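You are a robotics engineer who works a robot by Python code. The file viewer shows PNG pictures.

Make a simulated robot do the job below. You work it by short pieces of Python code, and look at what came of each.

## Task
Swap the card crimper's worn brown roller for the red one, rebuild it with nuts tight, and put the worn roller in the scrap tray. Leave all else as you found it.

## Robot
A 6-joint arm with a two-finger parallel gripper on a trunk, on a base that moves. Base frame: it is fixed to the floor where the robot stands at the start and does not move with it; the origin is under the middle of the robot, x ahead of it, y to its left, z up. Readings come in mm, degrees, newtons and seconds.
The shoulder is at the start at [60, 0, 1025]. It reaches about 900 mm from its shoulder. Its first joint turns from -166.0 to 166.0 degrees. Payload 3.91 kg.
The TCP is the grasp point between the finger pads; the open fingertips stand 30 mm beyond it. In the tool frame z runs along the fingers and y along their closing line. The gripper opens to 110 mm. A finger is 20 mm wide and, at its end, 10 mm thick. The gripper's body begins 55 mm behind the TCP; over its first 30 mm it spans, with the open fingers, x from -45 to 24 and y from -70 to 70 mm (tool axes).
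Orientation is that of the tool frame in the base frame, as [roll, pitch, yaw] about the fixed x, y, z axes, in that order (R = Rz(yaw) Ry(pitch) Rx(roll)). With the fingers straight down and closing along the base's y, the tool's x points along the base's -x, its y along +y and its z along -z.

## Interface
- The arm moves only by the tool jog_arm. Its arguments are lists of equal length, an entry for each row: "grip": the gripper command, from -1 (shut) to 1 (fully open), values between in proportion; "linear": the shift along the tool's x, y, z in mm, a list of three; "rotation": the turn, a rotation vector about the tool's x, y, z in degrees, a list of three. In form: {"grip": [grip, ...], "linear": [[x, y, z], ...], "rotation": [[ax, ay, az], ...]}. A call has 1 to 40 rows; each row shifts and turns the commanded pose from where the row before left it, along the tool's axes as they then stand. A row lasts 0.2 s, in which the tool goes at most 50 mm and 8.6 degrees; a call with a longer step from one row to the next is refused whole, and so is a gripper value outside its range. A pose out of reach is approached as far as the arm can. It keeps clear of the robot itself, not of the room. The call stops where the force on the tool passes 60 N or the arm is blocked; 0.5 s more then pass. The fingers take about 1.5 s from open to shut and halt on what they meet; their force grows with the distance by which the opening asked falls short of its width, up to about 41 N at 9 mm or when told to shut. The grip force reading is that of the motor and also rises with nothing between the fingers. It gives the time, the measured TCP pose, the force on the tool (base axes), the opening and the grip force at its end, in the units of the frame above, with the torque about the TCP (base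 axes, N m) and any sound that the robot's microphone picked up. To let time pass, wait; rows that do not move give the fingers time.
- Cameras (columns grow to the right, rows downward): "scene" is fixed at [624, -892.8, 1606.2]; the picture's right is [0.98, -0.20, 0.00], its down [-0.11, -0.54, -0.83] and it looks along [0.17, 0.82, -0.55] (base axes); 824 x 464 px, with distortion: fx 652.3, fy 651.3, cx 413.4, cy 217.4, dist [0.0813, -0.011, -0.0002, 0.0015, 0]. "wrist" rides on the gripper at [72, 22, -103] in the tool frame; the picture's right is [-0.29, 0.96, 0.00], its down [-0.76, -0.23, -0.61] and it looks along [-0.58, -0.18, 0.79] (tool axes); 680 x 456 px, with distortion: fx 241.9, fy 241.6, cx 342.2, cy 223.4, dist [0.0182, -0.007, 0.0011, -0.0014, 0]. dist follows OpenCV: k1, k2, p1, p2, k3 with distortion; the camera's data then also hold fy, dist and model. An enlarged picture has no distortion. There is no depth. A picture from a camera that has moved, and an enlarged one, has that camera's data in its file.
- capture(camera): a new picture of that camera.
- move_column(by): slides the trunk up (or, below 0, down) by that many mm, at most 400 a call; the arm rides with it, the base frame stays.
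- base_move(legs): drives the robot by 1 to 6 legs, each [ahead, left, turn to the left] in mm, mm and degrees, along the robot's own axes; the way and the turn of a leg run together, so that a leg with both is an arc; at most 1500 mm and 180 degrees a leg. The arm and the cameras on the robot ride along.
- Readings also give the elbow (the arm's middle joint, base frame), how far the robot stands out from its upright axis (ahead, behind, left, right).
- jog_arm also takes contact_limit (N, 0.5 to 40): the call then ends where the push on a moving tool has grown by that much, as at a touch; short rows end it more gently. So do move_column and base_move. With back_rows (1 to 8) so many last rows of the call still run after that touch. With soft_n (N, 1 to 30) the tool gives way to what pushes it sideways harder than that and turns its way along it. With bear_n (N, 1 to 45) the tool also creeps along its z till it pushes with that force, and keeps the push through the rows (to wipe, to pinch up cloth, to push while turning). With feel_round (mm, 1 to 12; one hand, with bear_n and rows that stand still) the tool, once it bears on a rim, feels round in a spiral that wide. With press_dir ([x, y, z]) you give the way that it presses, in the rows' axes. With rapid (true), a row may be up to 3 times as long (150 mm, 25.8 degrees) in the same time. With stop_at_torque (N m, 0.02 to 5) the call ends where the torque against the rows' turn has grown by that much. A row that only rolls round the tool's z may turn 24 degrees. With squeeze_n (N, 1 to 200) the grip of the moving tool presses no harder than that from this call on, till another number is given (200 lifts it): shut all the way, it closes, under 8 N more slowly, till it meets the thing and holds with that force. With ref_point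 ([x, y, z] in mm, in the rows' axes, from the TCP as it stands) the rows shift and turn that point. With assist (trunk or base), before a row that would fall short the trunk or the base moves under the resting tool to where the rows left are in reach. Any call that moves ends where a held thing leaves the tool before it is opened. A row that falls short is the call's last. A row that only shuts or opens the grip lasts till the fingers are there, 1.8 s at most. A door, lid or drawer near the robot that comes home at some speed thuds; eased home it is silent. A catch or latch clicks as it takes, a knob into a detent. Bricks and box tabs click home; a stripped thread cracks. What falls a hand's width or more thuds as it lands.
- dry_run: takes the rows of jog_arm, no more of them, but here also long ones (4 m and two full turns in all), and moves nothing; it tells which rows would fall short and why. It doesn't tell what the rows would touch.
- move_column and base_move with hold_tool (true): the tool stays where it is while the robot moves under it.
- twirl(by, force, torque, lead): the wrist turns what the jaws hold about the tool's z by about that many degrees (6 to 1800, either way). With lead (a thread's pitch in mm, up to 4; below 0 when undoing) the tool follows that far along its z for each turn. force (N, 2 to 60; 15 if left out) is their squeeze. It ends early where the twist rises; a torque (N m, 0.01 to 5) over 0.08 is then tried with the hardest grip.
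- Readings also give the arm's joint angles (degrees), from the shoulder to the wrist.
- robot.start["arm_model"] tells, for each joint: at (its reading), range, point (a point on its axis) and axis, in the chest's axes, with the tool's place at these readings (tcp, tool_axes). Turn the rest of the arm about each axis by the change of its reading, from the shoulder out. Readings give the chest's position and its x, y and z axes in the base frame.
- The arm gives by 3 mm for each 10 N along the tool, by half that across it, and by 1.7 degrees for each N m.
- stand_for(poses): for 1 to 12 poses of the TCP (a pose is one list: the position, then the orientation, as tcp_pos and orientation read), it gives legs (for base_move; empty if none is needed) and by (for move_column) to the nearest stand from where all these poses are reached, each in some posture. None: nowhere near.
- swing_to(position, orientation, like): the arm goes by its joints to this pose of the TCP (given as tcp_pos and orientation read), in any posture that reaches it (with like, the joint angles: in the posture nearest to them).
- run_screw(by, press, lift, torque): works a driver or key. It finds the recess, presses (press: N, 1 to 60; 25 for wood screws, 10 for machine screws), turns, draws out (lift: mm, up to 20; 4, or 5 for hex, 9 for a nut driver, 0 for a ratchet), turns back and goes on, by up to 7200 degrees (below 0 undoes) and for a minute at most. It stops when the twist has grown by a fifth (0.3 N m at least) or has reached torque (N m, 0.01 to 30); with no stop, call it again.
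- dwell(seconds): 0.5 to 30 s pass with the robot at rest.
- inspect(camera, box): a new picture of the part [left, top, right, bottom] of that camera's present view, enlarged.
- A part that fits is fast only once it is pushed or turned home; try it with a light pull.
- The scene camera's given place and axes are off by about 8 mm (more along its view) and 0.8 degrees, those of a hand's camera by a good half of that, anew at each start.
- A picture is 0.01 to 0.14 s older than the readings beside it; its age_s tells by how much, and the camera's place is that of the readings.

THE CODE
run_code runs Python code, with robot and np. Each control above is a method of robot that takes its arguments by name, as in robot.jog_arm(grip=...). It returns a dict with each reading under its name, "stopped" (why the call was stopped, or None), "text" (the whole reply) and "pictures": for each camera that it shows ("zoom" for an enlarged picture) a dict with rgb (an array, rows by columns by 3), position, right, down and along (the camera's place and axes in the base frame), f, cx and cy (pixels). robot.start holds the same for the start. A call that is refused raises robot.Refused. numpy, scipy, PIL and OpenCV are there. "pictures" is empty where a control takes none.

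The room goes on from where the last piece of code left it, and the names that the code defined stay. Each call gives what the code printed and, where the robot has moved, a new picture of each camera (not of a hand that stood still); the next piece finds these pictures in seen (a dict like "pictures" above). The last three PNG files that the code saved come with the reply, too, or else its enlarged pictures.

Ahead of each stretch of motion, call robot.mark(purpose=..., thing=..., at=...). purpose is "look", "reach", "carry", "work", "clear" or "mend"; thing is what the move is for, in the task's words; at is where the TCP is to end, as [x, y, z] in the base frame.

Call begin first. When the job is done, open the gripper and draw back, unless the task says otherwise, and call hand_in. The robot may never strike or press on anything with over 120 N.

Request:
begin()

```text
The code runs in /workdir/runs/start0.
time_s: 0.0
tcp_pos: [375.3, -255.2, 1142.0]
orientation: [179.9, 0.1, 180.0]
ft_force: [-0.1, 1.0, -0.4]
moment: [0.02, -0.01, 0.0]
width: 110.1
grasp_force: 0.0
joint angles: [39.0, 15.9, 0.0, 75.0, 0.0, 89.1, -39.0]
elbow: [113.6, -45.0, 1382.7]
trunk travel left (down, up): [-465.0, 125.0]
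robot x, y, heading: [-0.6, -0.5, 0.2]
stands out: [431.0, 296.0, 296.0, 326.0]
chest position: [-0.4, 0.8, 1025.2]
chest axes: [[1.0, 0.0, -0.0003], [0.0, 1.0, 0.0], [0.0003, 0.0, 1.0]]
at 0 s; pictures: scene, wrist
```

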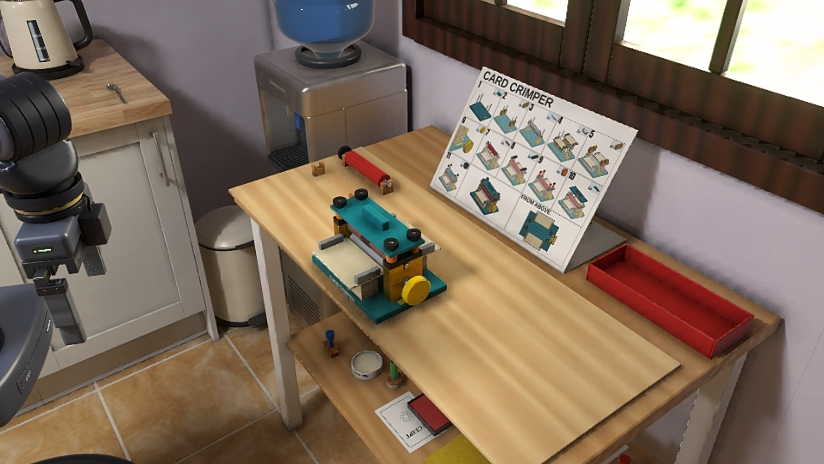

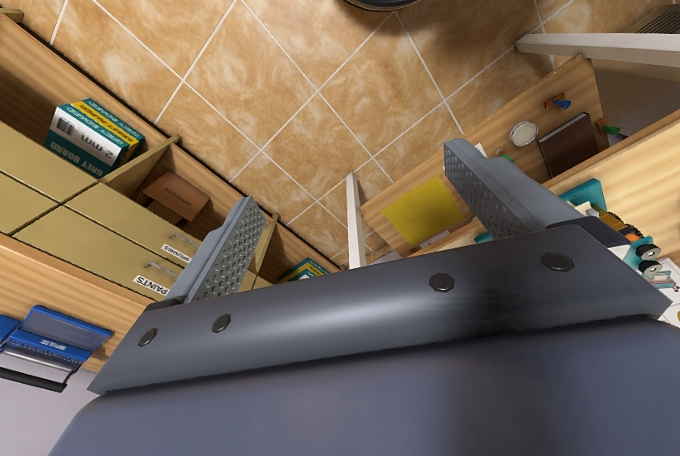

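```python
import numpy as np, cv2
from PIL import Image
print(robot.start.keys())
print(robot.start['arm_model'])
print(robot.start['text'])
def save(p,name): Image.fromarray(p['rgb']).save(name)
r=robot.inspect(camera='scene',box=[420,55,650,280]); print(r['text']); save(r['pictures']['zoom'],'a.png'); print({k:v for k,v in r['pictures']['zoom'].items() if k!='rgb'}, r['pictures']['zoom']['rgb'].shape)
r=robot.inspect(camera='scene',box=[300,175,460,335]); save(r['pictures']['zoom'],'b.png')
r=robot.inspect(camera='scene',box=[295,130,415,210]); save(r['pictures']['zoom'],'c.png')
```

```text
dict_keys(['stopped', 'text', 'time_s', 'tcp_pos', 'orientation', 'ft_force', 'moment', 'width', 'grasp_force', 'joint angles', 'elbow', 'trunk travel left (down, up)', 'robot x, y, heading', 'stands out', 'chest position', 'chest axes', 'pictures', 'arm_model'])
{'at': [39.0, 15.91, 0.0, 75.04, -0.01, 89.06, -39.0], 'range': [[-164.0, 164.0], [-84.0, 118.0], [0.0, 0.0], [2.0, 152.0], [-164.0, 164.0], [-115.0, 115.0], [-172.0, 172.0]], 'point': [[59.7, 0.0, -165.4], [59.7, 0.0, 0.2], [82.9, -18.8, 105.2], [114.7, -44.6, 358.5], [197.8, -111.9, 326.7], [375.4, -255.7, 323.0], [375.4, -255.7, 253.0]], 'axis': [[0.0003, 0.0, -1.0], [0.6293, 0.7772, 0.0002], [0.0, 0.0, 0.0], [0.6293, 0.7772, 0.0002], [0.7771, -0.6292, -0.0162], [0.6293, 0.7772, 0.0001], [0.0002, -0.0001, -1.0]], 'slides': [False, False, False, False, False, False, False], 'tcp': [375.4, -255.7, 118.0], 'tool_axes': [[-1.0, 0.0, -0.0002], [0.0, 1.0, -0.0001], [0.0002, -0.0001, -1.0]]}
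time_s: 0.0
tcp_pos: [375.3, -255.2, 1142.0]
orientation: [179.9, 0.1, 180.0]
ft_force: [-0.1, 1.0, -0.4]
moment: [0.02, -0.01, 0.0]
width: 110.1
grasp_force: 0.0
joint angles: [39.0, 15.9, 0.0, 75.0, 0.0, 89.1, -39.0]
elbow: [113.6, -45.0, 1382.7]
trunk travel left (down, up): [-465.0, 125.0]
robot x, y, heading: [-0.6, -0.5, 0.2]
stands out: [431.0, 296.0, 296.0, 326.0]
chest position: [-0.4, 0.8, 1025.2]
chest axes: [[1.0, 0.0, -0.0003], [0.0, 1.0, 0.0], [0.0003, 0.0, 1.0]]
2.05 times; it has an f, cx and cy of its own
{'position': array([ 624. , -892.8, 1606.2]), 'right': array([ 0.979, -0.204,  0.   ]), 'down': array([-0.1126, -0.5404, -0.8338]), 'along': array([ 0.1701,  0.8163, -0.552 ]), 'f': 1336.6, 'cx': 165.8, 'cy': 331.4, 'age_s': 0.052} (460, 824, 3)
at 0 s; pictures: a.png, b.png, c.png
```

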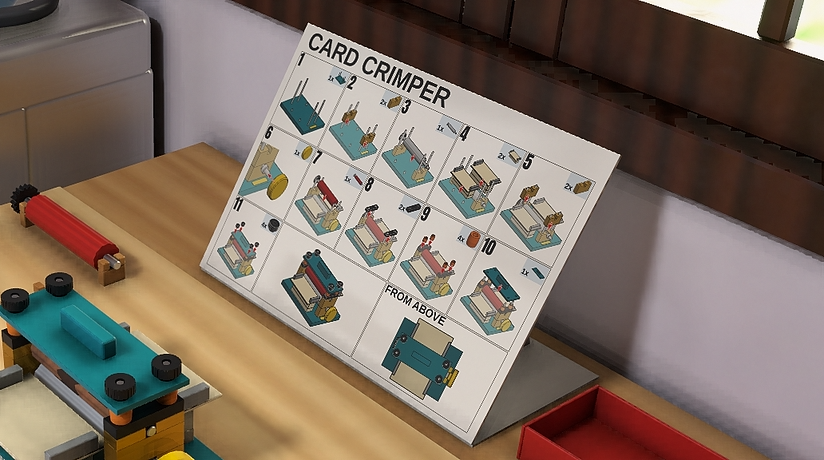

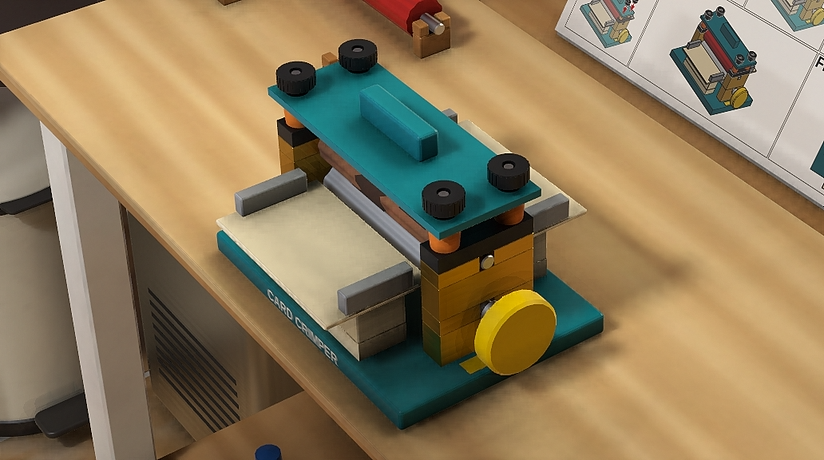

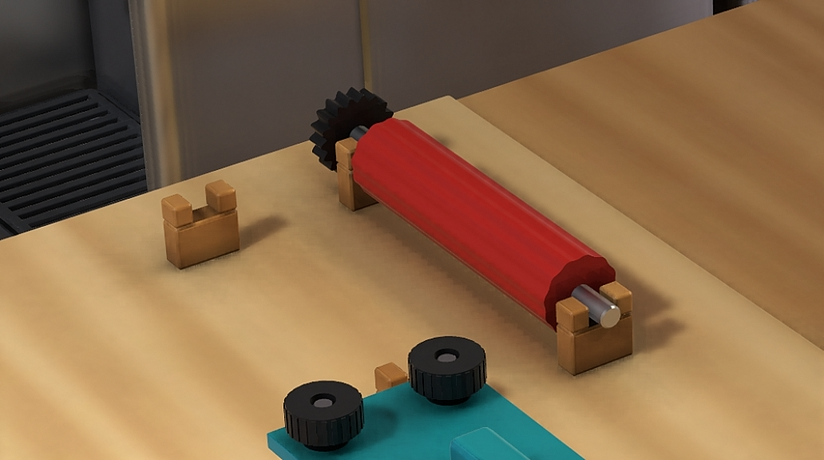

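```python
def zoom(box,name,cam='scene'):
    r=robot.inspect(camera=cam,box=box); p=r['pictures']['zoom']; save(p,name); return p
zoom([455,75,565,137],'a.png'); zoom([525,110,635,190],'b.png'); zoom([435,120,545,200],'c.png')
```

```text
at 0 s; pictures: a.png, b.png, c.png
```

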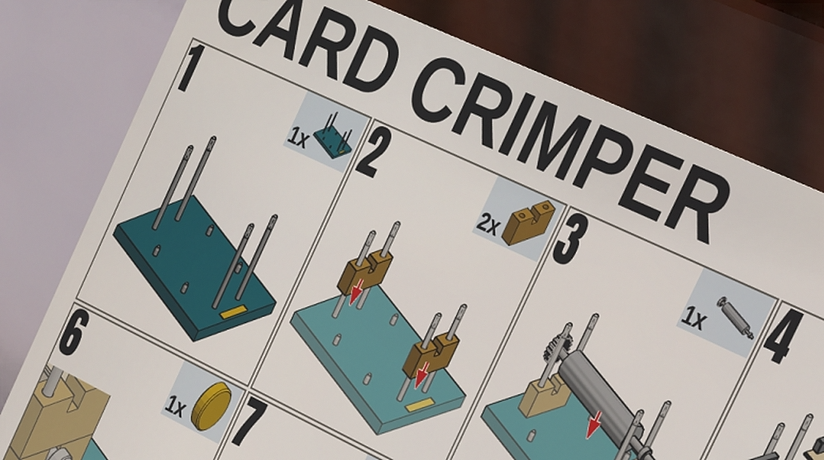

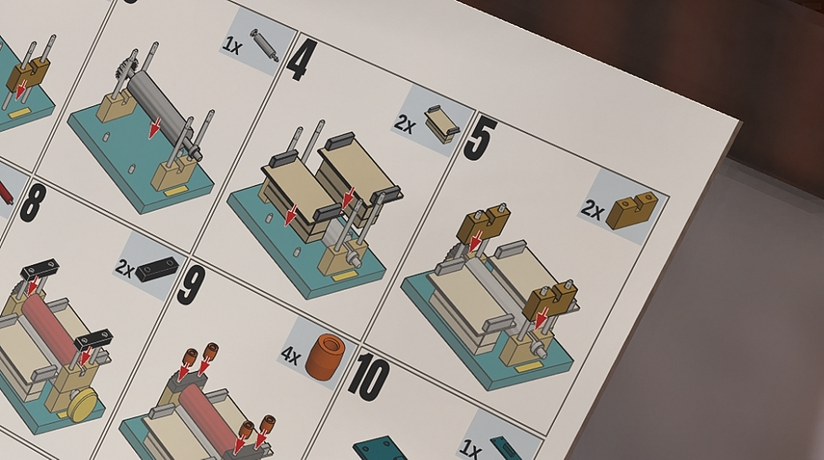

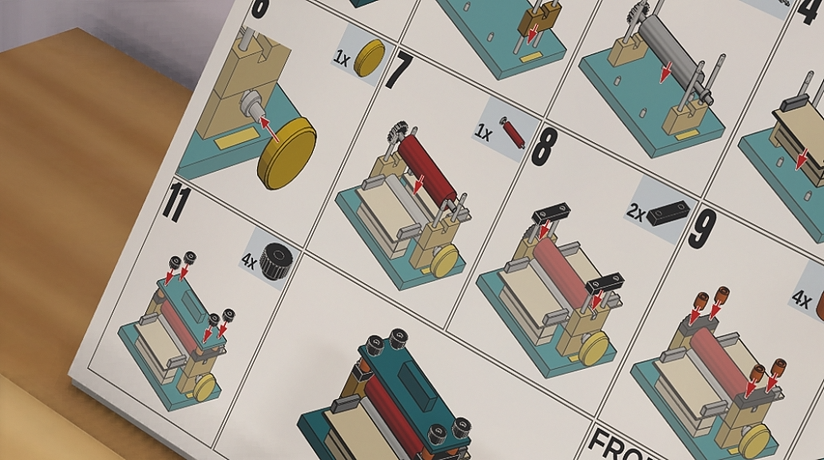

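```python
zoom([500,150,610,225],'a.png'); zoom([460,175,590,260],'b.png'); zoom([345,215,455,315],'c.png')
```

```text
at 0 s; pictures: a.png, b.png, c.png
```

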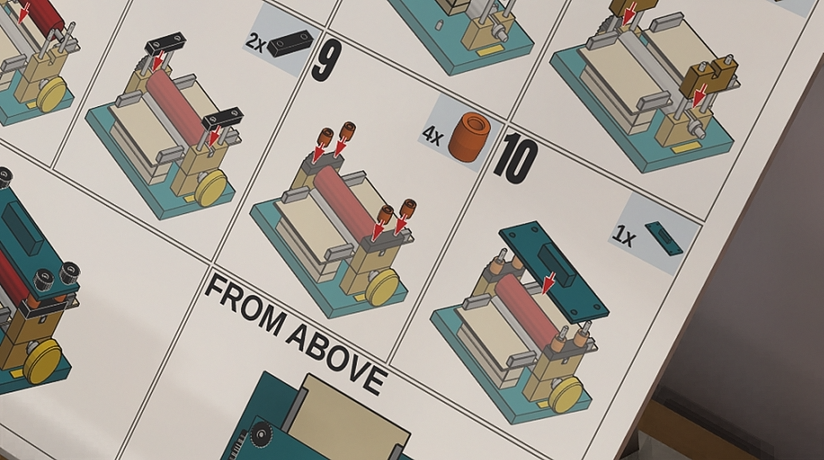

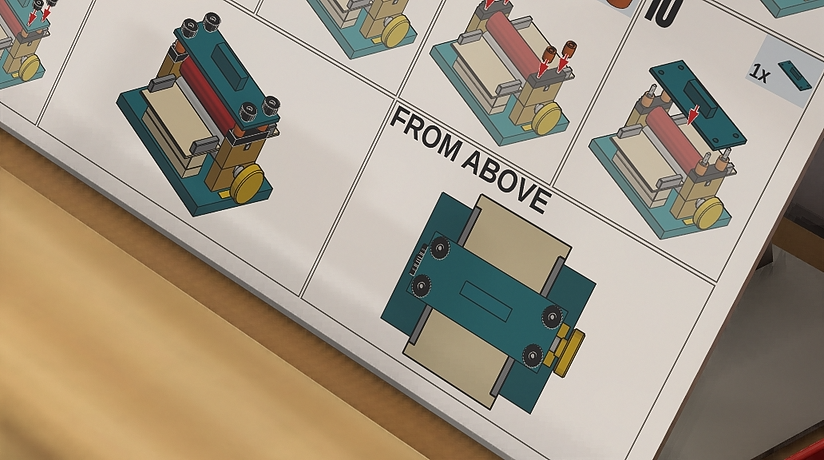

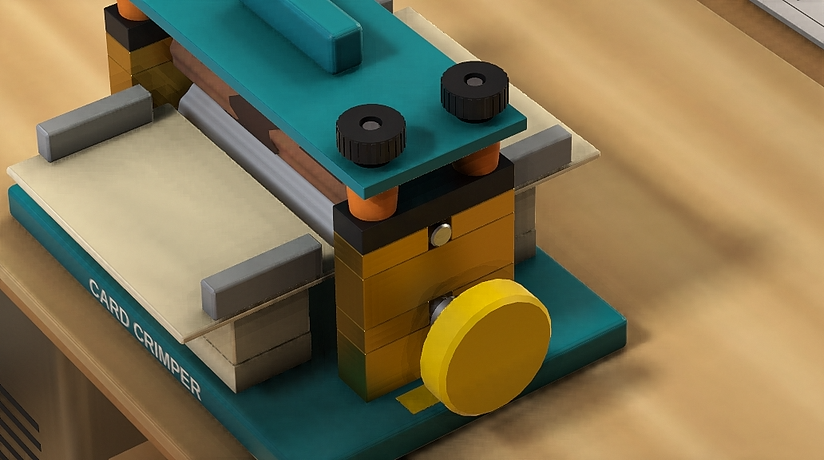

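```python
zoom([570,230,790,370],'a.png'); zoom([310,175,410,255],'b.png'); zoom([330,230,824,464],'c.png')
for c,p in robot.start['pictures'].items(): print(c,{k:v for k,v in p.items() if k!='rgb'})
```

```text
scene {'position': array([ 624. , -892.8, 1606.2]), 'right': array([ 0.979, -0.204,  0.   ]), 'down': array([-0.1126, -0.5404, -0.8338]), 'along': array([ 0.1701,  0.8163, -0.552 ]), 'f': 652.3, 'cx': 413.4, 'cy': 217.4, 'fy': 651.3, 'dist': array([ 0.0813, -0.011 , -0.0002,  0.0015,  0.    ]), 'model': 'radial', 'age_s': 0.052}
wrist {'position': array([ 303.6, -235. , 1244.9]), 'right': array([0.2906, 0.9569, 0.0013]), 'down': array([ 0.7601, -0.2316,  0.607 ]), 'along': array([ 0.5812, -0.1755, -0.7947]), 'f': 241.9, 'cx': 342.2, 'cy': 223.4, 'fy': 241.6, 'dist': array([ 0.0182, -0.007 ,  0.0011, -0.0014,  0.    ]), 'model': 'radial', 'age_s': 0.042}
at 0 s; pictures: a.png, b.png, c.png
```

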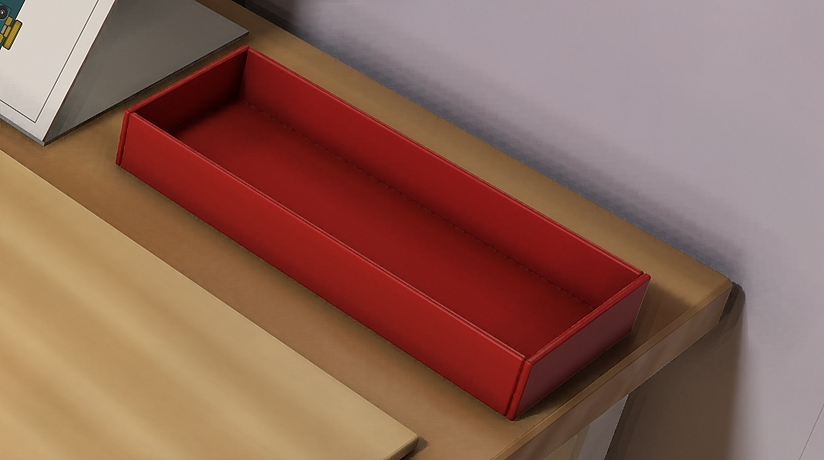

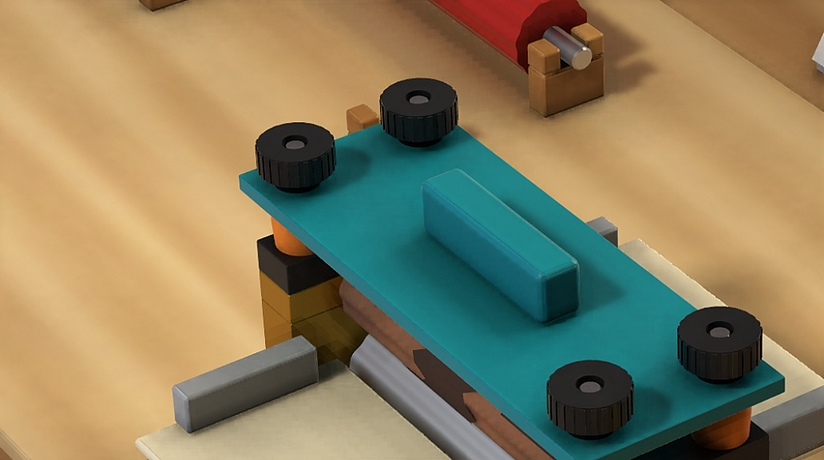

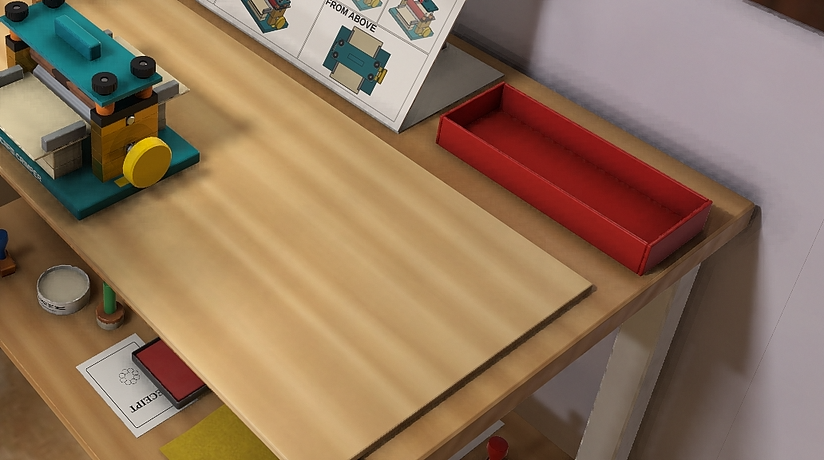

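```python
from scipy.spatial.transform import Rotation as Rot
def ray(p,u,v):
    f=p['f']; fy=p.get('fy',f)
    if 'dist' in p and p['dist'] is not None:
        K=np.array([[f,0,p['cx']],[0,fy,p['cy']],[0,0,1.]])
        x,y=cv2.undistortPointsIter(np.array([[[u,v]]],float),K,np.array(p['dist'],float),None,None,(3,100,1e-10))[0,0]
    else: x,y=(u-p['cx'])/f,(v-p['cy'])/fy
    d=x*np.array(p['right'])+y*np.array(p['down'])+np.array(p['along'])
    return np.array(p['position'],float),d/np.linalg.norm(d)
def onz(p,u,v,z):
    o,d=ray(p,u,v); return o+d*(z-o[2])/d[2]
def proj(p,X):
    X=np.atleast_2d(X)-p['position']; c=np.stack([X@p['right'],X@p['down'],X@p['along']],1)
    f=p['f']; fy=p.get('fy',f)
    K=np.array([[f,0,p['cx']],[0,fy,p['cy']],[0,0,1.]])
    d=np.array(p['dist'],float) if 'dist' in p else np.zeros(5)
    return cv2.projectPoints(c,np.zeros(3),np.zeros(3),K,d)[0][:,0]
def tri(*obs):
    A=np.zeros((3,3));b=np.zeros(3);rs=[ray(*o) for o in obs]
    for o,d in rs:
        M=np.eye(3)-np.outer(d,d);A+=M;b+=M@o
    X=np.linalg.solve(A,b)
    return X,[round(float(np.linalg.norm(np.cross(X-o,d))),1) for o,d in rs]
np.set_printoptions(precision=1,suppress=True)
W0=zoom([560,160,680,300],'a.png','wrist')
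S0=zoom([300,175,460,335],'b.png')
W1=zoom([480,20,680,190],'c.png','wrist')
```

```text
at 0 s; pictures: a.png, b.png, c.png
```

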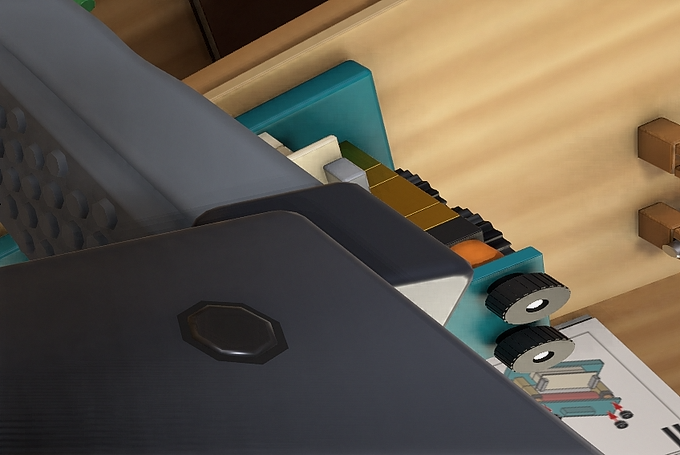

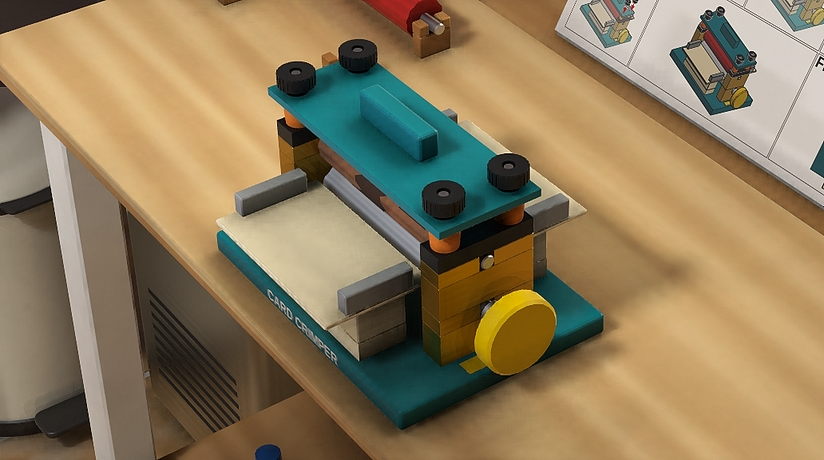

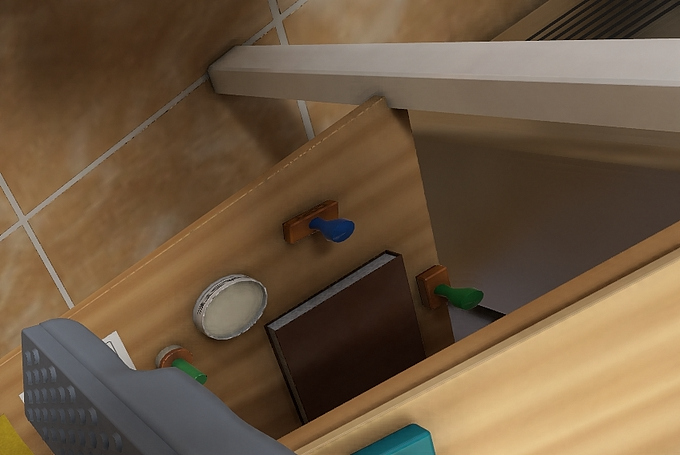

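```python
SC=robot.start['pictures']['scene']
print(tri((W0,537,305),(S0,295,70)))
print(tri((W0,543,355),(S0,357,47)))
print(tri((W0,353,62),(S0,218,233)))
for z in [940,950,960]:
    print(z,[onz(S0,*q,z) for q in [(295,70),(357,47),(443,192),(508,165)]])
```

```text
(array([699.9, 147. , 967.9]), [4.5, 4.5])
(array([743. , 166.2, 968. ]), [4.1, 4.1])
(array([639.8, 154.4, 834.3]), [0.0, 0.0])
940 [array([702.4, 183.4, 940. ]), array([747.3, 204.5, 940. ]), array([775. ,  24.8, 940. ]), array([819.6,  44.9, 940. ])]
950 [array([701.2, 167.3, 950. ]), array([745.4, 188. , 950. ]), array([772.7,  11. , 950. ]), array([816.7,  30.9, 950. ])]
960 [array([700. , 151.1, 960. ]), array([743.6, 171.5, 960. ]), array([770.4,  -2.7, 960. ]), array([813.7,  16.8, 960. ])]
at 0 s; pictures: none, as the robot has not moved
```

```python
for n,q in dict(boardFL=(229,190),boardBL=(361,146),boardBR=(683,366),boardFR=(540,464),front=(490,462),tableBR=(781,320),tableBL=(432,126),trayA=(586,277),trayB=(711,359),trayC=(750,331),cardL=(431,187),cardR=(564,272),restA=(319,176),restB=(348,167),restC=(386,192)).items():
    print(n,onz(SC,*q,818 if n.startswith(('board','front','rest')) else 808))
print([onz(S0,*q,834) for q in [(218,233),(400,413),(604,317)]])
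print([onz(S0,*q,965) for q in [(295,70),(357,47),(443,192),(508,165)]])
```

```text
boardFL [470.8 473.3 818. ]
boardBL [801.7 633.  818. ]
boardBR [1202.2 -239.5  818. ]
boardFR [ 911.7 -367.2  818. ]
front [ 845.1 -350.9  818. ]
tableBR [1433.6 -163.3  808. ]
tableBL [1016.   732.6  808. ]
trayA [1154.2   14.5  808. ]
trayB [1262.2 -225.5  808. ]
trayC [1364.6 -178.2  808. ]
cardL [937.9 407.7 808. ]
cardR [1119.    37.5  808. ]
restA [680.5 497.1 818. ]
restB [754.5 527.5 818. ]
restC [826.4 390.7 818. ]
[array([639.8, 154.8, 834. ]), array([733.3, -49.3, 834. ]), array([876.3,  13.6, 834. ])]
[array([699.4, 143. , 965. ]), array([742.6, 163.3, 965. ]), array([769.3,  -9.6, 965. ]), array([812.3,   9.7, 965. ])]
at 0 s; pictures: none, as the robot has not moved
```

```python
H=np.radians(24.4)
Nn=np.array([np.cos(H),np.sin(H),0]); Tt=np.array([-np.sin(H),np.cos(H),0]); Kk=np.array([0,0,1.])
B=np.stack([Nn,Tt,Kk],1)
def W(n,t,z): return B@np.array([n,t,z],float)
def L(X): return np.asarray(X)@B
print('leg',L(onz(SC,290,430,0)), L(onz(robot.start['pictures']['wrist'],517,45,0)))
print('shelf',tri((W1,383,97),(SC,287,343)), L(tri((W1,383,97),(SC,287,343))[0]))
for n,q in dict(boardFL=(229,190),boardBL=(361,146),boardBR=(683,366),boardFR=(540,464),front=(490,462),trayA=(586,277),trayB=(711,359),trayC=(750,331),cardL=(431,187),cardR=(564,272),restA=(319,176),restB=(348,167),restC=(386,192)).items():
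    print(n,L(onz(SC,*q,818 if n.startswith(('board','front','rest')) else 808)))
print([L(onz(S0,*q,965)) for q in [(295,70),(357,47),(443,192),(508,165)]])
zoom([0,250,300,464],'a.png')
```

```text
leg [660.1 180.2   0. ] [674.8 188.1   0. ]
shelf (array([553.4, 460. , 329.5]), [3.5, 3.5]) [694.  190.3 329.5]
boardFL [624.3 236.5 818. ]
boardBL [991.6 245.3 818. ]
boardBR [ 995.8 -714.7  818. ]
boardFR [ 678.6 -711.1  818. ]
front [ 624.7 -668.7  818. ]
trayA [1057.1 -463.6  808. ]
trayB [1056.3 -726.8  808. ]
trayC [1169.1 -726.   808. ]
cardL [1022.5  -16.1  808. ]
cardR [1034.5 -428.1  808. ]
restA [825.  171.6 818. ]
restB [905.  168.7 818. ]
restC [914.   14.4 818. ]
[array([ 696.1, -158.7,  965. ]), array([ 743.8, -158.1,  965. ]), array([ 696.6, -326.6,  965. ]), array([ 743.7, -326.7,  965. ])]
at 0 s; pictures: a.png
```

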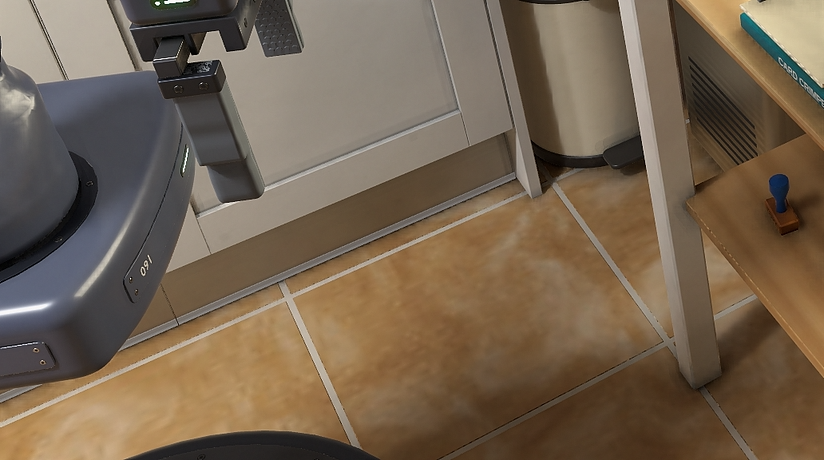

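```python
LOG=[]
def Rof(r): return Rot.from_euler('xyz',r['orientation'],degrees=True).as_matrix()
def show(r):
    global last
    last=r; LOG.append({k:v for k,v in r.items() if k!='pictures'})
    R=B.T@Rof(r)
    print('t',r['time_s'],'ntz',L(r['tcp_pos']),'xaz %.1f'%np.degrees(np.arctan2(R[1,0],R[0,0])),'tilt',np.degrees(R[:2,2]),'F',L(r['ft_force']),'M',np.round(L(r['moment']),2).tolist(),'w',r['width'],'gf',r['grasp_force'],'stop',r['stopped'])
    return r
robot.mark(purpose='reach',thing='card crimper',at=[743,-64,1142])
r=show(robot.base_move(legs=[[294,-50,24.4]])); print(r['text'])
```

```text
t 2.3 ntz [ 652.8 -365.6 1142.1] xaz 179.9 tilt [-0.1  0. ] F [ 0.8  0.2 -0.7] M [-0.01, 0.0, 0.02] w 110.1 gf 0.0 stop None
time_s: 2.3
tcp_pos: [745.5, -63.3, 1142.1]
orientation: [-180.0, -0.1, -155.7]
ft_force: [0.6, 0.5, -0.7]
moment: [-0.01, 0.0, 0.02]
width: 110.1
grasp_force: 0.0
joint angles: [39.0, 15.9, 0.0, 75.0, 0.0, 89.1, -39.0]
elbow: [420.7, 16.6, 1383.8]
trunk travel left (down, up): [-465.0, 125.0]
robot x, y, heading: [298.7, 16.8, 24.3]
stands out: [431.0, 296.0, 296.0, 326.0]
chest position: [297.7, 13.9, 1024.0]
chest axes: [[0.9113, 0.4117, -0.0004], [-0.4117, 0.9113, 0.0001], [0.0004, 0.0001, 1.0]]
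at 2 s; pictures: scene, wrist
```

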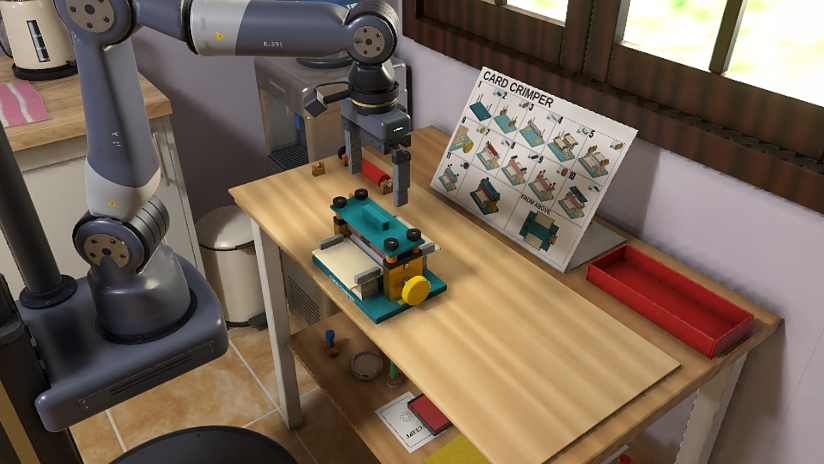

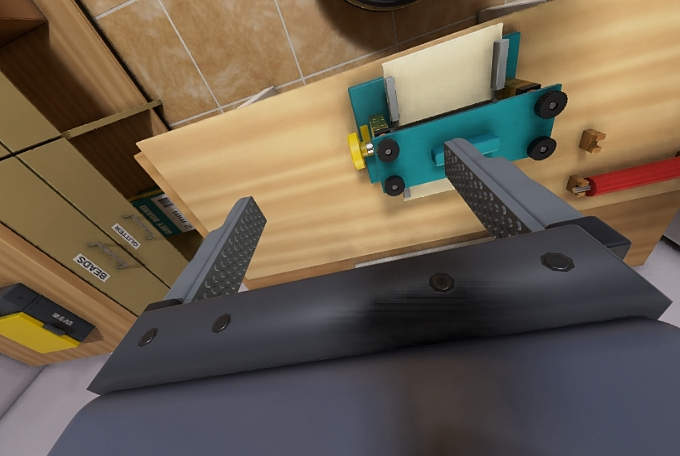

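```python
def wz(box,name):
    p=zoom(box,name,'wrist'); p['tcp']=np.array(last['tcp_pos']); p['R']=Rof(last); p['w']=last['width']; return p
A1=wz([335,105,455,205],'a.png'); A2=wz([490,70,630,205],'b.png'); A3=wz([200,120,500,260],'c.png')
```

```text
at 2 s; pictures: a.png, b.png, c.png
```

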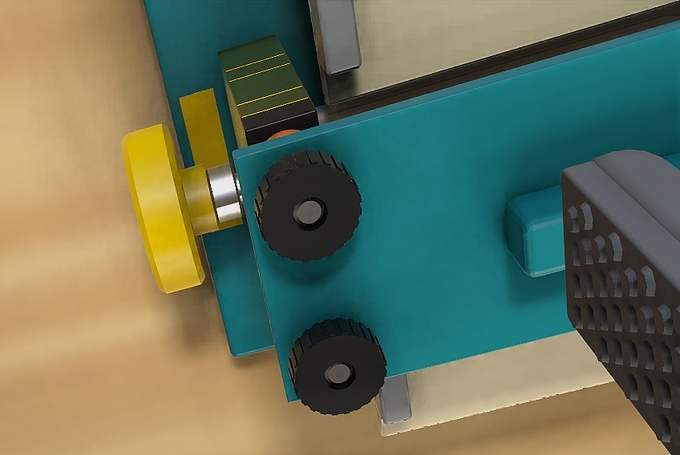

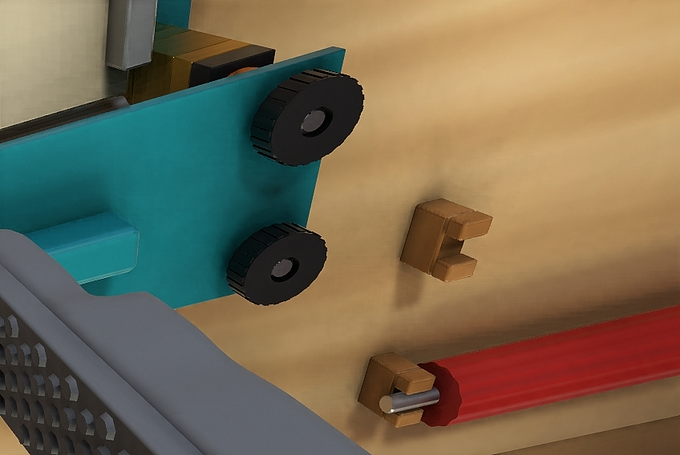

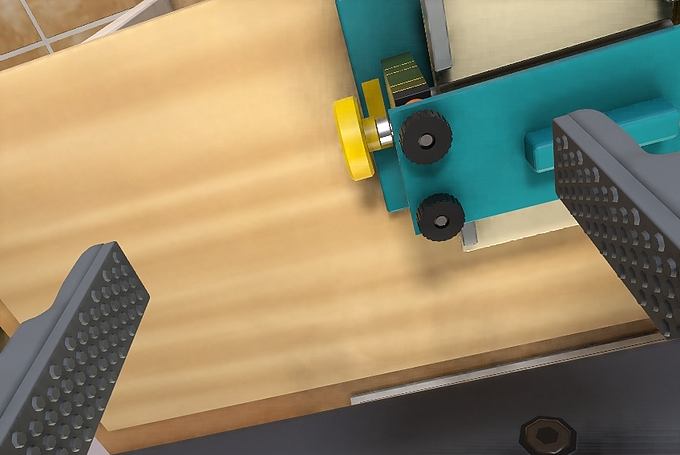

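```python
def tp(p,x): return p['tcp']+p['R']@np.array(x,float)
for x in [(10,55,30),(-10,55,30),(10,-55,30),(-10,-55,30)]: print(x,proj(A3,tp(A3,x)))
for q,y in [((554,119),55),((556,194),55),((116,241),-55),((149,294),-55)]:
    o,d=ray(A3,*q); o=A3['R'].T@(o-A3['tcp']); d=A3['R'].T@d; print(o, o+d*(y-o[1])/d[1], o+d*(30-o[2])/d[2])
for a,b in [((A1,309,212),(S0,443,192)),((A1,338,373),(S0,508,165)),((A2,313,121),(S0,295,70)),((A2,283,267),(S0,357,47))]:
    X,e=tri(a,b); print(L(X),e)
S1=zoom([322,180,432,260],'a.png')
F1=wz([215,170,295,250],'b.png'); F2=wz([420,120,500,200],'c.png')
```

```text
(10, 55, 30) [[530.3 136.7]]
(-10, 55, 30) [[535.6 206.6]]
(10, -55, 30) [[131.1 248. ]]
(-10, -55, 30) [[163.6 301.9]]
[  72.9   20.4 -103. ] [21.4 55.  10.9] [12.8 60.8 30. ]
[  72.9   20.4 -103. ] [ 3.1 55.  12.1] [-7.8 60.4 30. ]
[  72.9   20.4 -103. ] [ 15.5 -55.   25. ] [ 13.3 -57.9  30. ]
[  72.9   20.4 -103. ] [ -3.2 -55.   25.2] [ -6.  -57.8  30. ]
[ 698.6 -324.2  963. ] [0.4, 0.4]
[ 746.4 -324.9  963.9] [1.4, 1.4]
[ 705.1 -141.4  952.9] [0.3, 0.3]
[ 754.2 -142.3  954. ] [0.9, 0.9]
at 2 s; pictures: a.png, b.png, c.png
```

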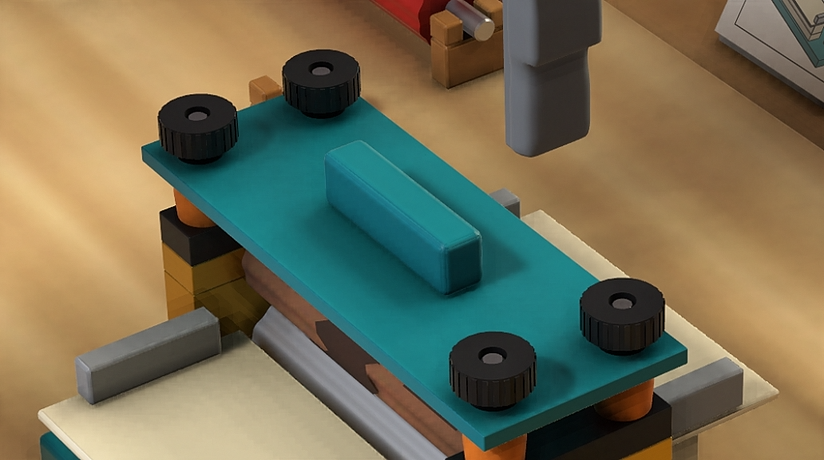

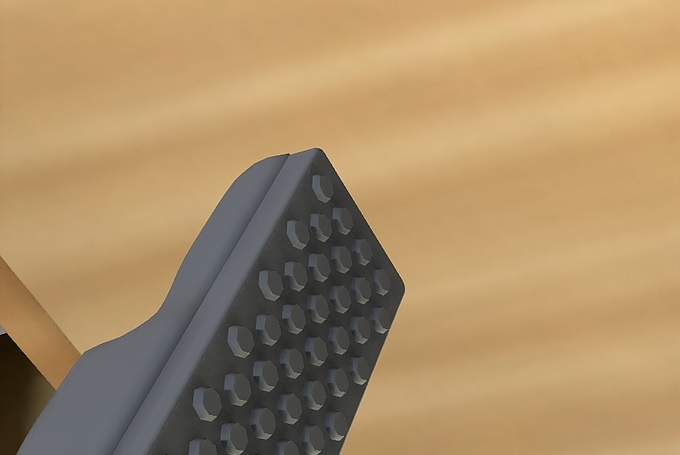

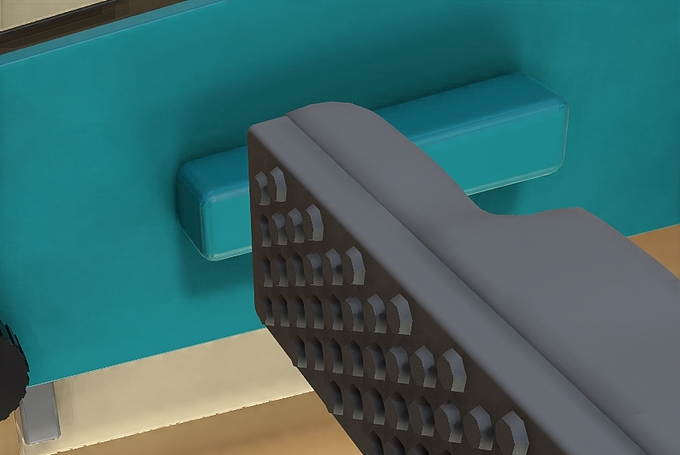

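```python
from scipy.spatial.transform import Slerp
def Rz_tool(az,tilt=None):
    a=np.radians(az); x=np.array([np.cos(a),np.sin(a),0]); z=np.array([0,0,-1.]); R=np.stack([x,np.cross(z,x),z],1)
    if tilt is not None: R=Rot.from_rotvec(np.radians(tilt)).as_matrix()@R
    return B@R
def g(w): return float(np.clip(w/55.-1,-1,1))
def cur(): return L(last['tcp_pos']),Rof(last)
def rounded(pts,rad):
    pts=[np.array(p,float) for p in pts]; out=[pts[0]]
    for i in range(1,len(pts)-1):
        a,b,c=pts[i-1:i+2]; l1=np.linalg.norm(b-a); l2=np.linalg.norm(c-b)
        if l1<1e-6 or l2<1e-6: continue
        ri=rad[i-1] if hasattr(rad,'__len__') else rad
        r1=min(ri,l1*(1 if i==1 else .5)); r2=min(ri,l2*(1 if i==len(pts)-2 else .5))
        p=b+(a-b)/l1*r1; q=b+(c-b)/l2*r2
        for s in np.linspace(0,1,16): out.append((1-s)**2*p+2*s*(1-s)*b+s*s*q)
    out.append(pts[-1]); return np.array(out)
def plan(pts,R1=None,w=None,rad=25,v=42,v0=10,v1=8,acc=14,rot=(0,1),gr=(0,1),start=None,w0=None,hold=0):
    p0,R0=start if start is not None else cur()
    if R1 is None: R1=R0
    P=rounded([p0]+list(pts),rad); s=np.r_[0,np.cumsum(np.linalg.norm(np.diff(P,axis=0),axis=1))]; S=s[-1]
    rv=Rot.from_matrix(R0.T@R1).as_rotvec(); ang=np.degrees(np.linalg.norm(rv))
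    n=1
    while True:
        st=np.array([min(v,v0+acc*i,v1+acc*(n-1-i)) for i in range(n)],float)
        if st.sum()>=S:
            u=np.r_[0,np.cumsum(st)]/st.sum()
            ur=np.clip((u-rot[0])/(rot[1]-rot[0]),0,1)
            if np.max(np.diff(ur))*ang<=8.4: break
        n+=1
    ps=np.stack([np.interp(u*S,s,P[:,k]) for k in range(3)],1)
    Rs=[R0@Rot.from_rotvec(rv*x).as_matrix() for x in ur]
    if w0 is None: w0=GW[0]
    if w is None: w=w0
    ws=w0+(w-w0)*np.clip((u[1:]-gr[0])/(gr[1]-gr[0]),0,1)
    rows=dict(grip=[g(x) for x in ws],linear=[(Rs[i].T@B@(ps[i+1]-ps[i])).tolist() for i in range(n)],rotation=[np.degrees(Rot.from_matrix(Rs[i].T@Rs[i+1]).as_rotvec()).tolist() for i in range(n)])
    for i in range(hold):
        rows['grip'].append(g(w)); rows['linear'].append([0,0,0]); rows['rotation'].append([0,0,0])
    return rows,w
GW=[110.]
def go(pts,R1=None,w=None,kw={},**k):
    rows,w=plan(pts,R1,w,**k); r=robot.jog_arm(**rows,**kw); GW[0]=w; return show(r)
def mark(p,th,ntz): robot.mark(purpose=p,thing=th,at=[round(float(x),1) for x in W(*ntz)])
R90=Rz_tool(90)
mark('reach','nut',(698,-326,1050))
r=go([(698,-326,1050)],R90,w=44); print(r['text'])
print(r['pictures'].keys())
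```

```text
t 6.1 ntz [ 696.8 -327.4 1050.5] xaz 89.9 tilt [-0.  0.] F [ 0.2 -0.6  0.9] M [-0.02, -0.0, 0.0] w 44.8 gf 0.1 stop None
time_s: 6.1
tcp_pos: [769.8, -10.3, 1050.5]
orientation: [-180.0, 0.0, 114.3]
ft_force: [0.4, -0.5, 0.9]
moment: [-0.02, -0.01, 0.0]
width: 44.8
grasp_force: 0.1
joint angles: [31.0, 21.4, 0.0, 84.2, 0.1, 74.4, 59.0]
elbow: [453.4, 27.1, 1374.5]
joints allow a turn about the tool's z of: [110.0, -230.0]
trunk travel left (down, up): [-465.0, 125.0]
robot x, y, heading: [298.7, 16.8, 24.3]
stands out: [477.0, 296.0, 296.0, 296.0]
chest position: [297.6, 14.0, 1024.0]
chest axes: [[0.9114, 0.4115, -0.0005], [-0.4115, 0.9114, 0.0], [0.0004, 0.0002, 1.0]]
dict_keys([])
at 6 s; pictures: scene, wrist
```

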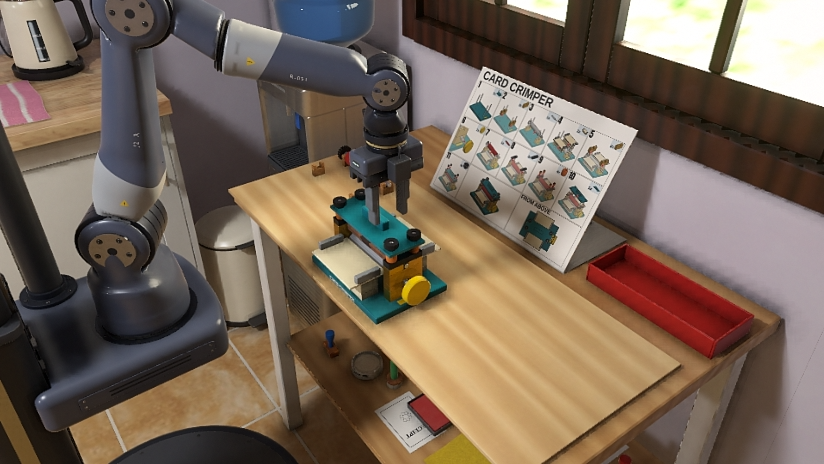

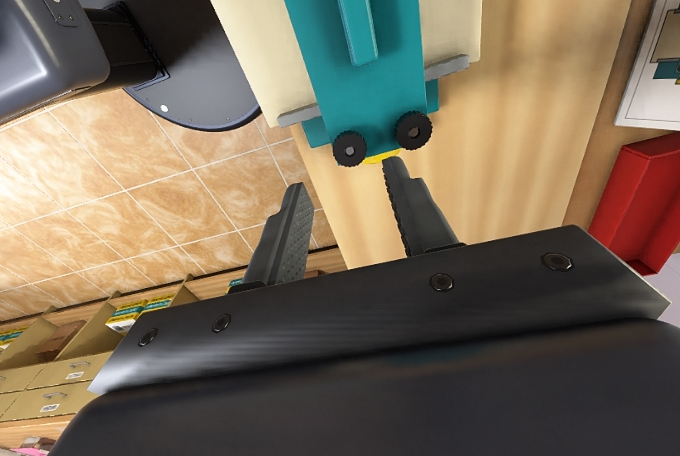

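```python
B1=wz([320,95,440,185],'a.png'); B2=wz([270,140,410,240],'b.png'); B3=wz([260,0,490,150],'c.png')
np.set_printoptions(precision=2,suppress=True)
for p in (robot.start['pictures']['wrist'],A1,A2,B1,B2,seen['wrist']):
    print(p['position'],L(p['position']))
pw=seen['wrist']; Rc=np.stack([pw['right'],pw['down'],pw['along']],1); print(np.round(Rof(last).T@Rc,4).tolist(), Rof(last).T@(pw['position']-last['tcp_pos']))
pw=robot.start['pictures']['wrist']; Rc=np.stack([pw['right'],pw['down'],pw['along']],1); print(np.round(Rof(robot.start).T@Rc,4).tolist(),Rof(robot.start).T@(pw['position']-robot.start['tcp_pos']))
r=robot.capture(camera='wrist'); print(r['text'], r.keys())
```

```text
[ 303.6 -235.  1244.9] [ 179.4  -339.43 1244.9 ]
[ 670.8  -74.6 1245.2] [ 580.07 -345.05 1245.2 ]
[ 670.8  -74.6 1245.2] [ 580.07 -345.05 1245.2 ]
[ 759.4   64.4 1152.8] [ 718.18 -255.06 1152.8 ]
[ 759.4   64.4 1152.8] [ 718.18 -255.06 1152.8 ]
[ 759.4   64.4 1152.8] [ 718.18 -255.06 1152.8 ]
[[-0.2898, -0.7613, -0.58], [0.9571, -0.2318, -0.1739], [-0.0021, -0.6056, 0.7958]] [  72.36   21.26 -102.3 ]
[[-0.2906, -0.7612, -0.5798], [0.9569, -0.2305, -0.1769], [0.0009, -0.6061, 0.7954]] [  71.52   20.38 -102.99]
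taken dict_keys(['stopped', 'text', 'taken', 'pictures'])
at 6 s; pictures: a.png, b.png, c.png
```

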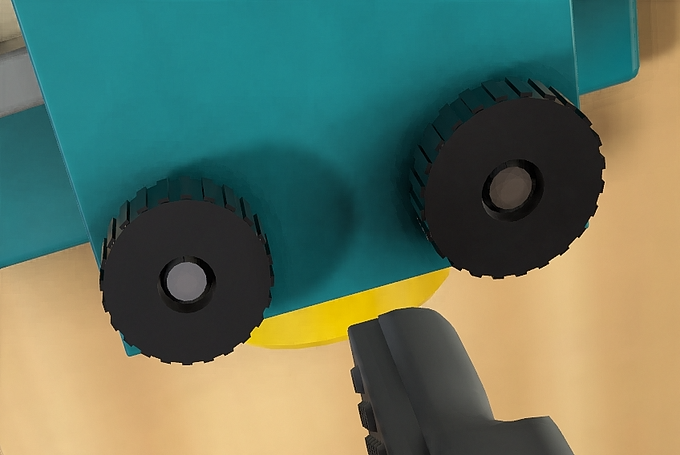

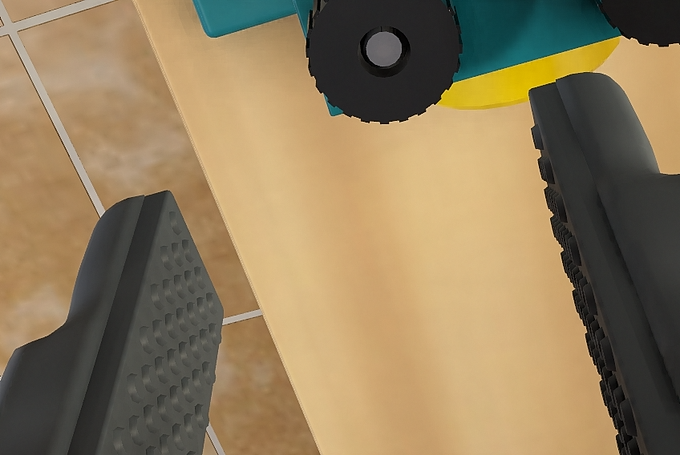

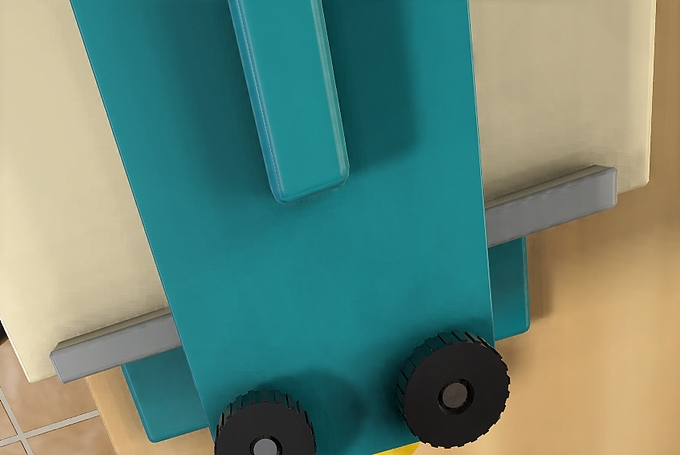

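```python
from scipy.optimize import least_squares
CT=np.array([72.3,21.2,-102.8]); 
_a=np.array([[-0.2898,-0.7613,-0.58],[0.9571,-0.2318,-0.1739],[-0.0021,-0.6056,0.7958]]);_b=np.array([[-0.2906,-0.7612,-0.5798],[0.9569,-0.2305,-0.1769],[0.0009,-0.6061,0.7954]])
CR=Rot.from_matrix([_a,_b]).mean().as_matrix()
def cam_axes(p): return np.stack([p['right'],p['down'],p['along']],1)
print(np.round(CR,4).tolist())
# views: dict name -> (tool pos, tool R, reported full-frame camera axes)
VIEWS={}
def addview(name,reading,pw):
    Rc=Rot.from_matrix(cam_axes(pw)).as_matrix()
    Rt=Rot.from_matrix([Rof(reading),Rc@CR.T]).mean().as_matrix()
    pt=0.5*(np.array(reading['tcp_pos'])+pw['position']-Rt@CT)
    VIEWS[name]=dict(p=pt,R=Rt,Rc=Rc,w=reading['width'])
addview('0',robot.start,robot.start['pictures']['wrist'])
addview('B',last,seen['wrist'])
# view A: full-frame axes from the reading
rdA=LOG[0]; VIEWS['A']=dict(p=0.5*(np.array(rdA['tcp_pos'])+A1['position']-Rof(rdA)@CT),R=Rof(rdA),Rc=None,w=110.1)
# recover the full-frame axes of view A from a zoom with the same box now
_t=zoom([335,105,455,205],'tmp.png','wrist'); rel=VIEWS['B']['Rc'].T@cam_axes(_t)
VIEWS['A']['Rc']=Rot.from_matrix(cam_axes(A1)@rel.T).as_matrix()
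VIEWS['A']['R']=Rot.from_matrix([Rof(rdA),VIEWS['A']['Rc']@CR.T]).mean().as_matrix()
def cray(v,p,u,vv): return VIEWS[v]['Rc'].T@ray(p,u,vv)[1]
OBS=[('0',W0,537,305,'sFL'),('0',W0,543,355,'sBL'),
('A',A1,309,212,'sFR'),('A',A1,338,373,'sBR'),('A',A2,313,121,'sFL'),('A',A2,283,267,'sBL'),('A',A1,238,155,'pFR'),('A',A1,289,402,'pBR'),('A',A2,345,49,'pFL'),
('B',B1,186,281,'sFR'),('B',B1,511,187,'sBR'),('B',B1,128,356,'pFR'),
('S',S1,197,116,'sFL'),('S',S1,321,71,'sBL'),('S',S1,491,358,'sFR'),('S',S1,622,303,'sBR'),('S',S1,142,148,'pFL'),('S',S1,484,437,'pFR'),('S',S1,687,349,'pBR')]
FOBS=[('A',F1,318,147,1,-1),('A',F1,407,288,-1,-1),('A',F2,248,124,1,1),('A',F2,255,314,-1,1),('B',B2,169,190,1,-1),('B',B2,224,312,-1,-1),('B',B2,529,89,1,1)]
def model_pts(m):
    cn,ct,az,a,b,zs,pa,pb,zp=m; c,s=np.cos(np.radians(az)),np.sin(np.radians(az)); P={}
    for k,(i,j) in dict(FR=(-1,-1),BR=(1,-1),FL=(-1,1),BL=(1,1)).items():
        P['s'+k]=W(cn+c*i*a-s*j*b,ct+s*i*a+c*j*b,zs); P['p'+k]=W(cn+c*i*pa-s*j*pb,ct+s*i*pa+c*j*pb,zp)
    return P
FREE={}
def solve(verbose=True):
    global CAL,PTS,MOD,VFIT
    vs=list(VIEWS); fr=list(FREE)
    x0=np.r_[np.zeros(12),[720,-243,0,24,84,962,36,95,948],[10,1,30],np.zeros(6*len(vs)),np.concatenate([FREE[k] for k in fr]) if fr else []]
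    rays=[(ray(o[1],o[2],o[3])[1] if o[0]=='S' else cray(*o[:4])) for o in OBS]; frays=[cray(*o[:4]) for o in FOBS]
    def unpack(x):
        P=model_pts(x[12:21]); k0=24+6*len(vs)
        for i,k in enumerate(fr): P[k]=x[k0+3*i:k0+3*i+3]
        V={v:(VIEWS[v]['p']+x[24+6*i:27+6*i],Rot.from_rotvec(np.radians(x[27+6*i:30+6*i])).as_matrix()@VIEWS[v]['R']) for i,v in enumerate(vs)}
        return P,V,CT+x[:3],Rot.from_rotvec(np.radians(x[3:6])).as_matrix()@CR,SC['position']+x[6:9],Rot.from_rotvec(np.radians(x[9:12])).as_matrix()
    def res(x,det=False):
        P,V,ct,cr,sp,sr=unpack(x); out=[];D=[]
        for o,d in zip(OBS,rays):
            if o[0]=='S': oo,dd,sg=sp,sr@d,0.4
            else: p,R=V[o[0]]; oo,dd=p+R@ct,R@cr@d; sg=0.15+0.0008*np.linalg.norm(P[o[4]]-oo)
            e=np.cross(P[o[4]]-oo,dd); out+=list(e/sg); D.append((o[0],o[4],round(float(np.linalg.norm(e)),2)))
        hw,dy,zt=x[21:24]
        for o,d in zip(FOBS,frays):
            X=np.array([o[4]*hw,o[5]*(VIEWS[o[0]]['w']/2+dy),zt]); e=np.cross(X-ct,cr@d); out+=list(e/0.3); D.append((o[0],'f',round(float(np.linalg.norm(e)),2)))
        out+=list(x[:3]/3)+list(x[3:6]/0.35)+list(x[6:9]/7)+list(x[9:12]/0.6)+[(hw-10)/.7,(dy-1)/1,(zt-30)/.7]
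        for i in range(len(vs)): out+=list(x[24+6*i:27+6*i]/0.35)+list(x[27+6*i:30+6*i]/0.06)
        return D if det else np.array(out)
    s=least_squares(res,x0); x=s.x; sd=np.sqrt(np.diag(np.linalg.inv(s.jac.T@s.jac)))
    P,V,ct,cr,sp,sr=unpack(x); CAL=dict(ct=ct,cr=cr,sp=sp,sr=sr); PTS=P; MOD=x[12:21]; VFIT=V
    if verbose:
        print('cost',s.cost,'wrist',x[:6],sd[:6],'scene',x[6:12]); print('model',x[12:21],sd[12:21],'finger',x[21:24]); print(res(x,True))
        for k in P: print(k,L(P[k]))
solve()
```

```text
[[-0.2902, -0.7613, -0.5799], [0.957, -0.2312, -0.1754], [-0.0006, -0.6058, 0.7956]]
cost 12.03814462612279 wrist [-5.78 -3.68  6.81 -0.06 -0.29 -0.08] [0.57 0.42 0.97 0.14 0.18 0.09] scene [-0.12 -3.86  2.7   0.3   0.27 -0.43]
model [ 725.17 -243.09   -0.41   23.81   84.41  968.56   37.47   98.91  954.41] [0.44 0.58 0.15 0.17 0.39 1.45 0.24 0.45 1.49] finger [ 9.81  0.84 29.66]
[('0', 'sFL', 0.15), ('0', 'sBL', 0.23), ('A', 'sFR', 0.15), ('A', 'sBR', 0.39), ('A', 'sFL', 0.21), ('A', 'sBL', 0.3), ('A', 'pFR', 0.73), ('A', 'pBR', 0.38), ('A', 'pFL', 0.16), ('B', 'sFR', 0.1), ('B', 'sBR', 0.18), ('B', 'pFR', 0.25), ('S', 'sFL', 0.13), ('S', 'sBL', 0.07), ('S', 'sFR', 0.25), ('S', 'sBR', 0.14), ('S', 'pFL', 0.24), ('S', 'pFR', 0.39), ('S', 'pBR', 0.19), ('A', 'f', 0.2), ('A', 'f', 0.1), ('A', 'f', 0.11), ('A', 'f', 0.12), ('B', 'f', 0.11), ('B', 'f', 0.12), ('B', 'f', 0.08)]
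sFR [ 700.76 -327.33  968.56]
pFR [ 687.   -341.74  954.41]
sBR [ 748.39 -327.67  968.56]
pBR [ 761.94 -342.27  954.41]
sFL [ 701.96 -158.52  968.56]
pFL [ 688.41 -143.92  954.41]
sBL [ 749.59 -158.85  968.56]
pBL [ 763.34 -144.45  954.41]
at 6 s; pictures: tmp.png
```

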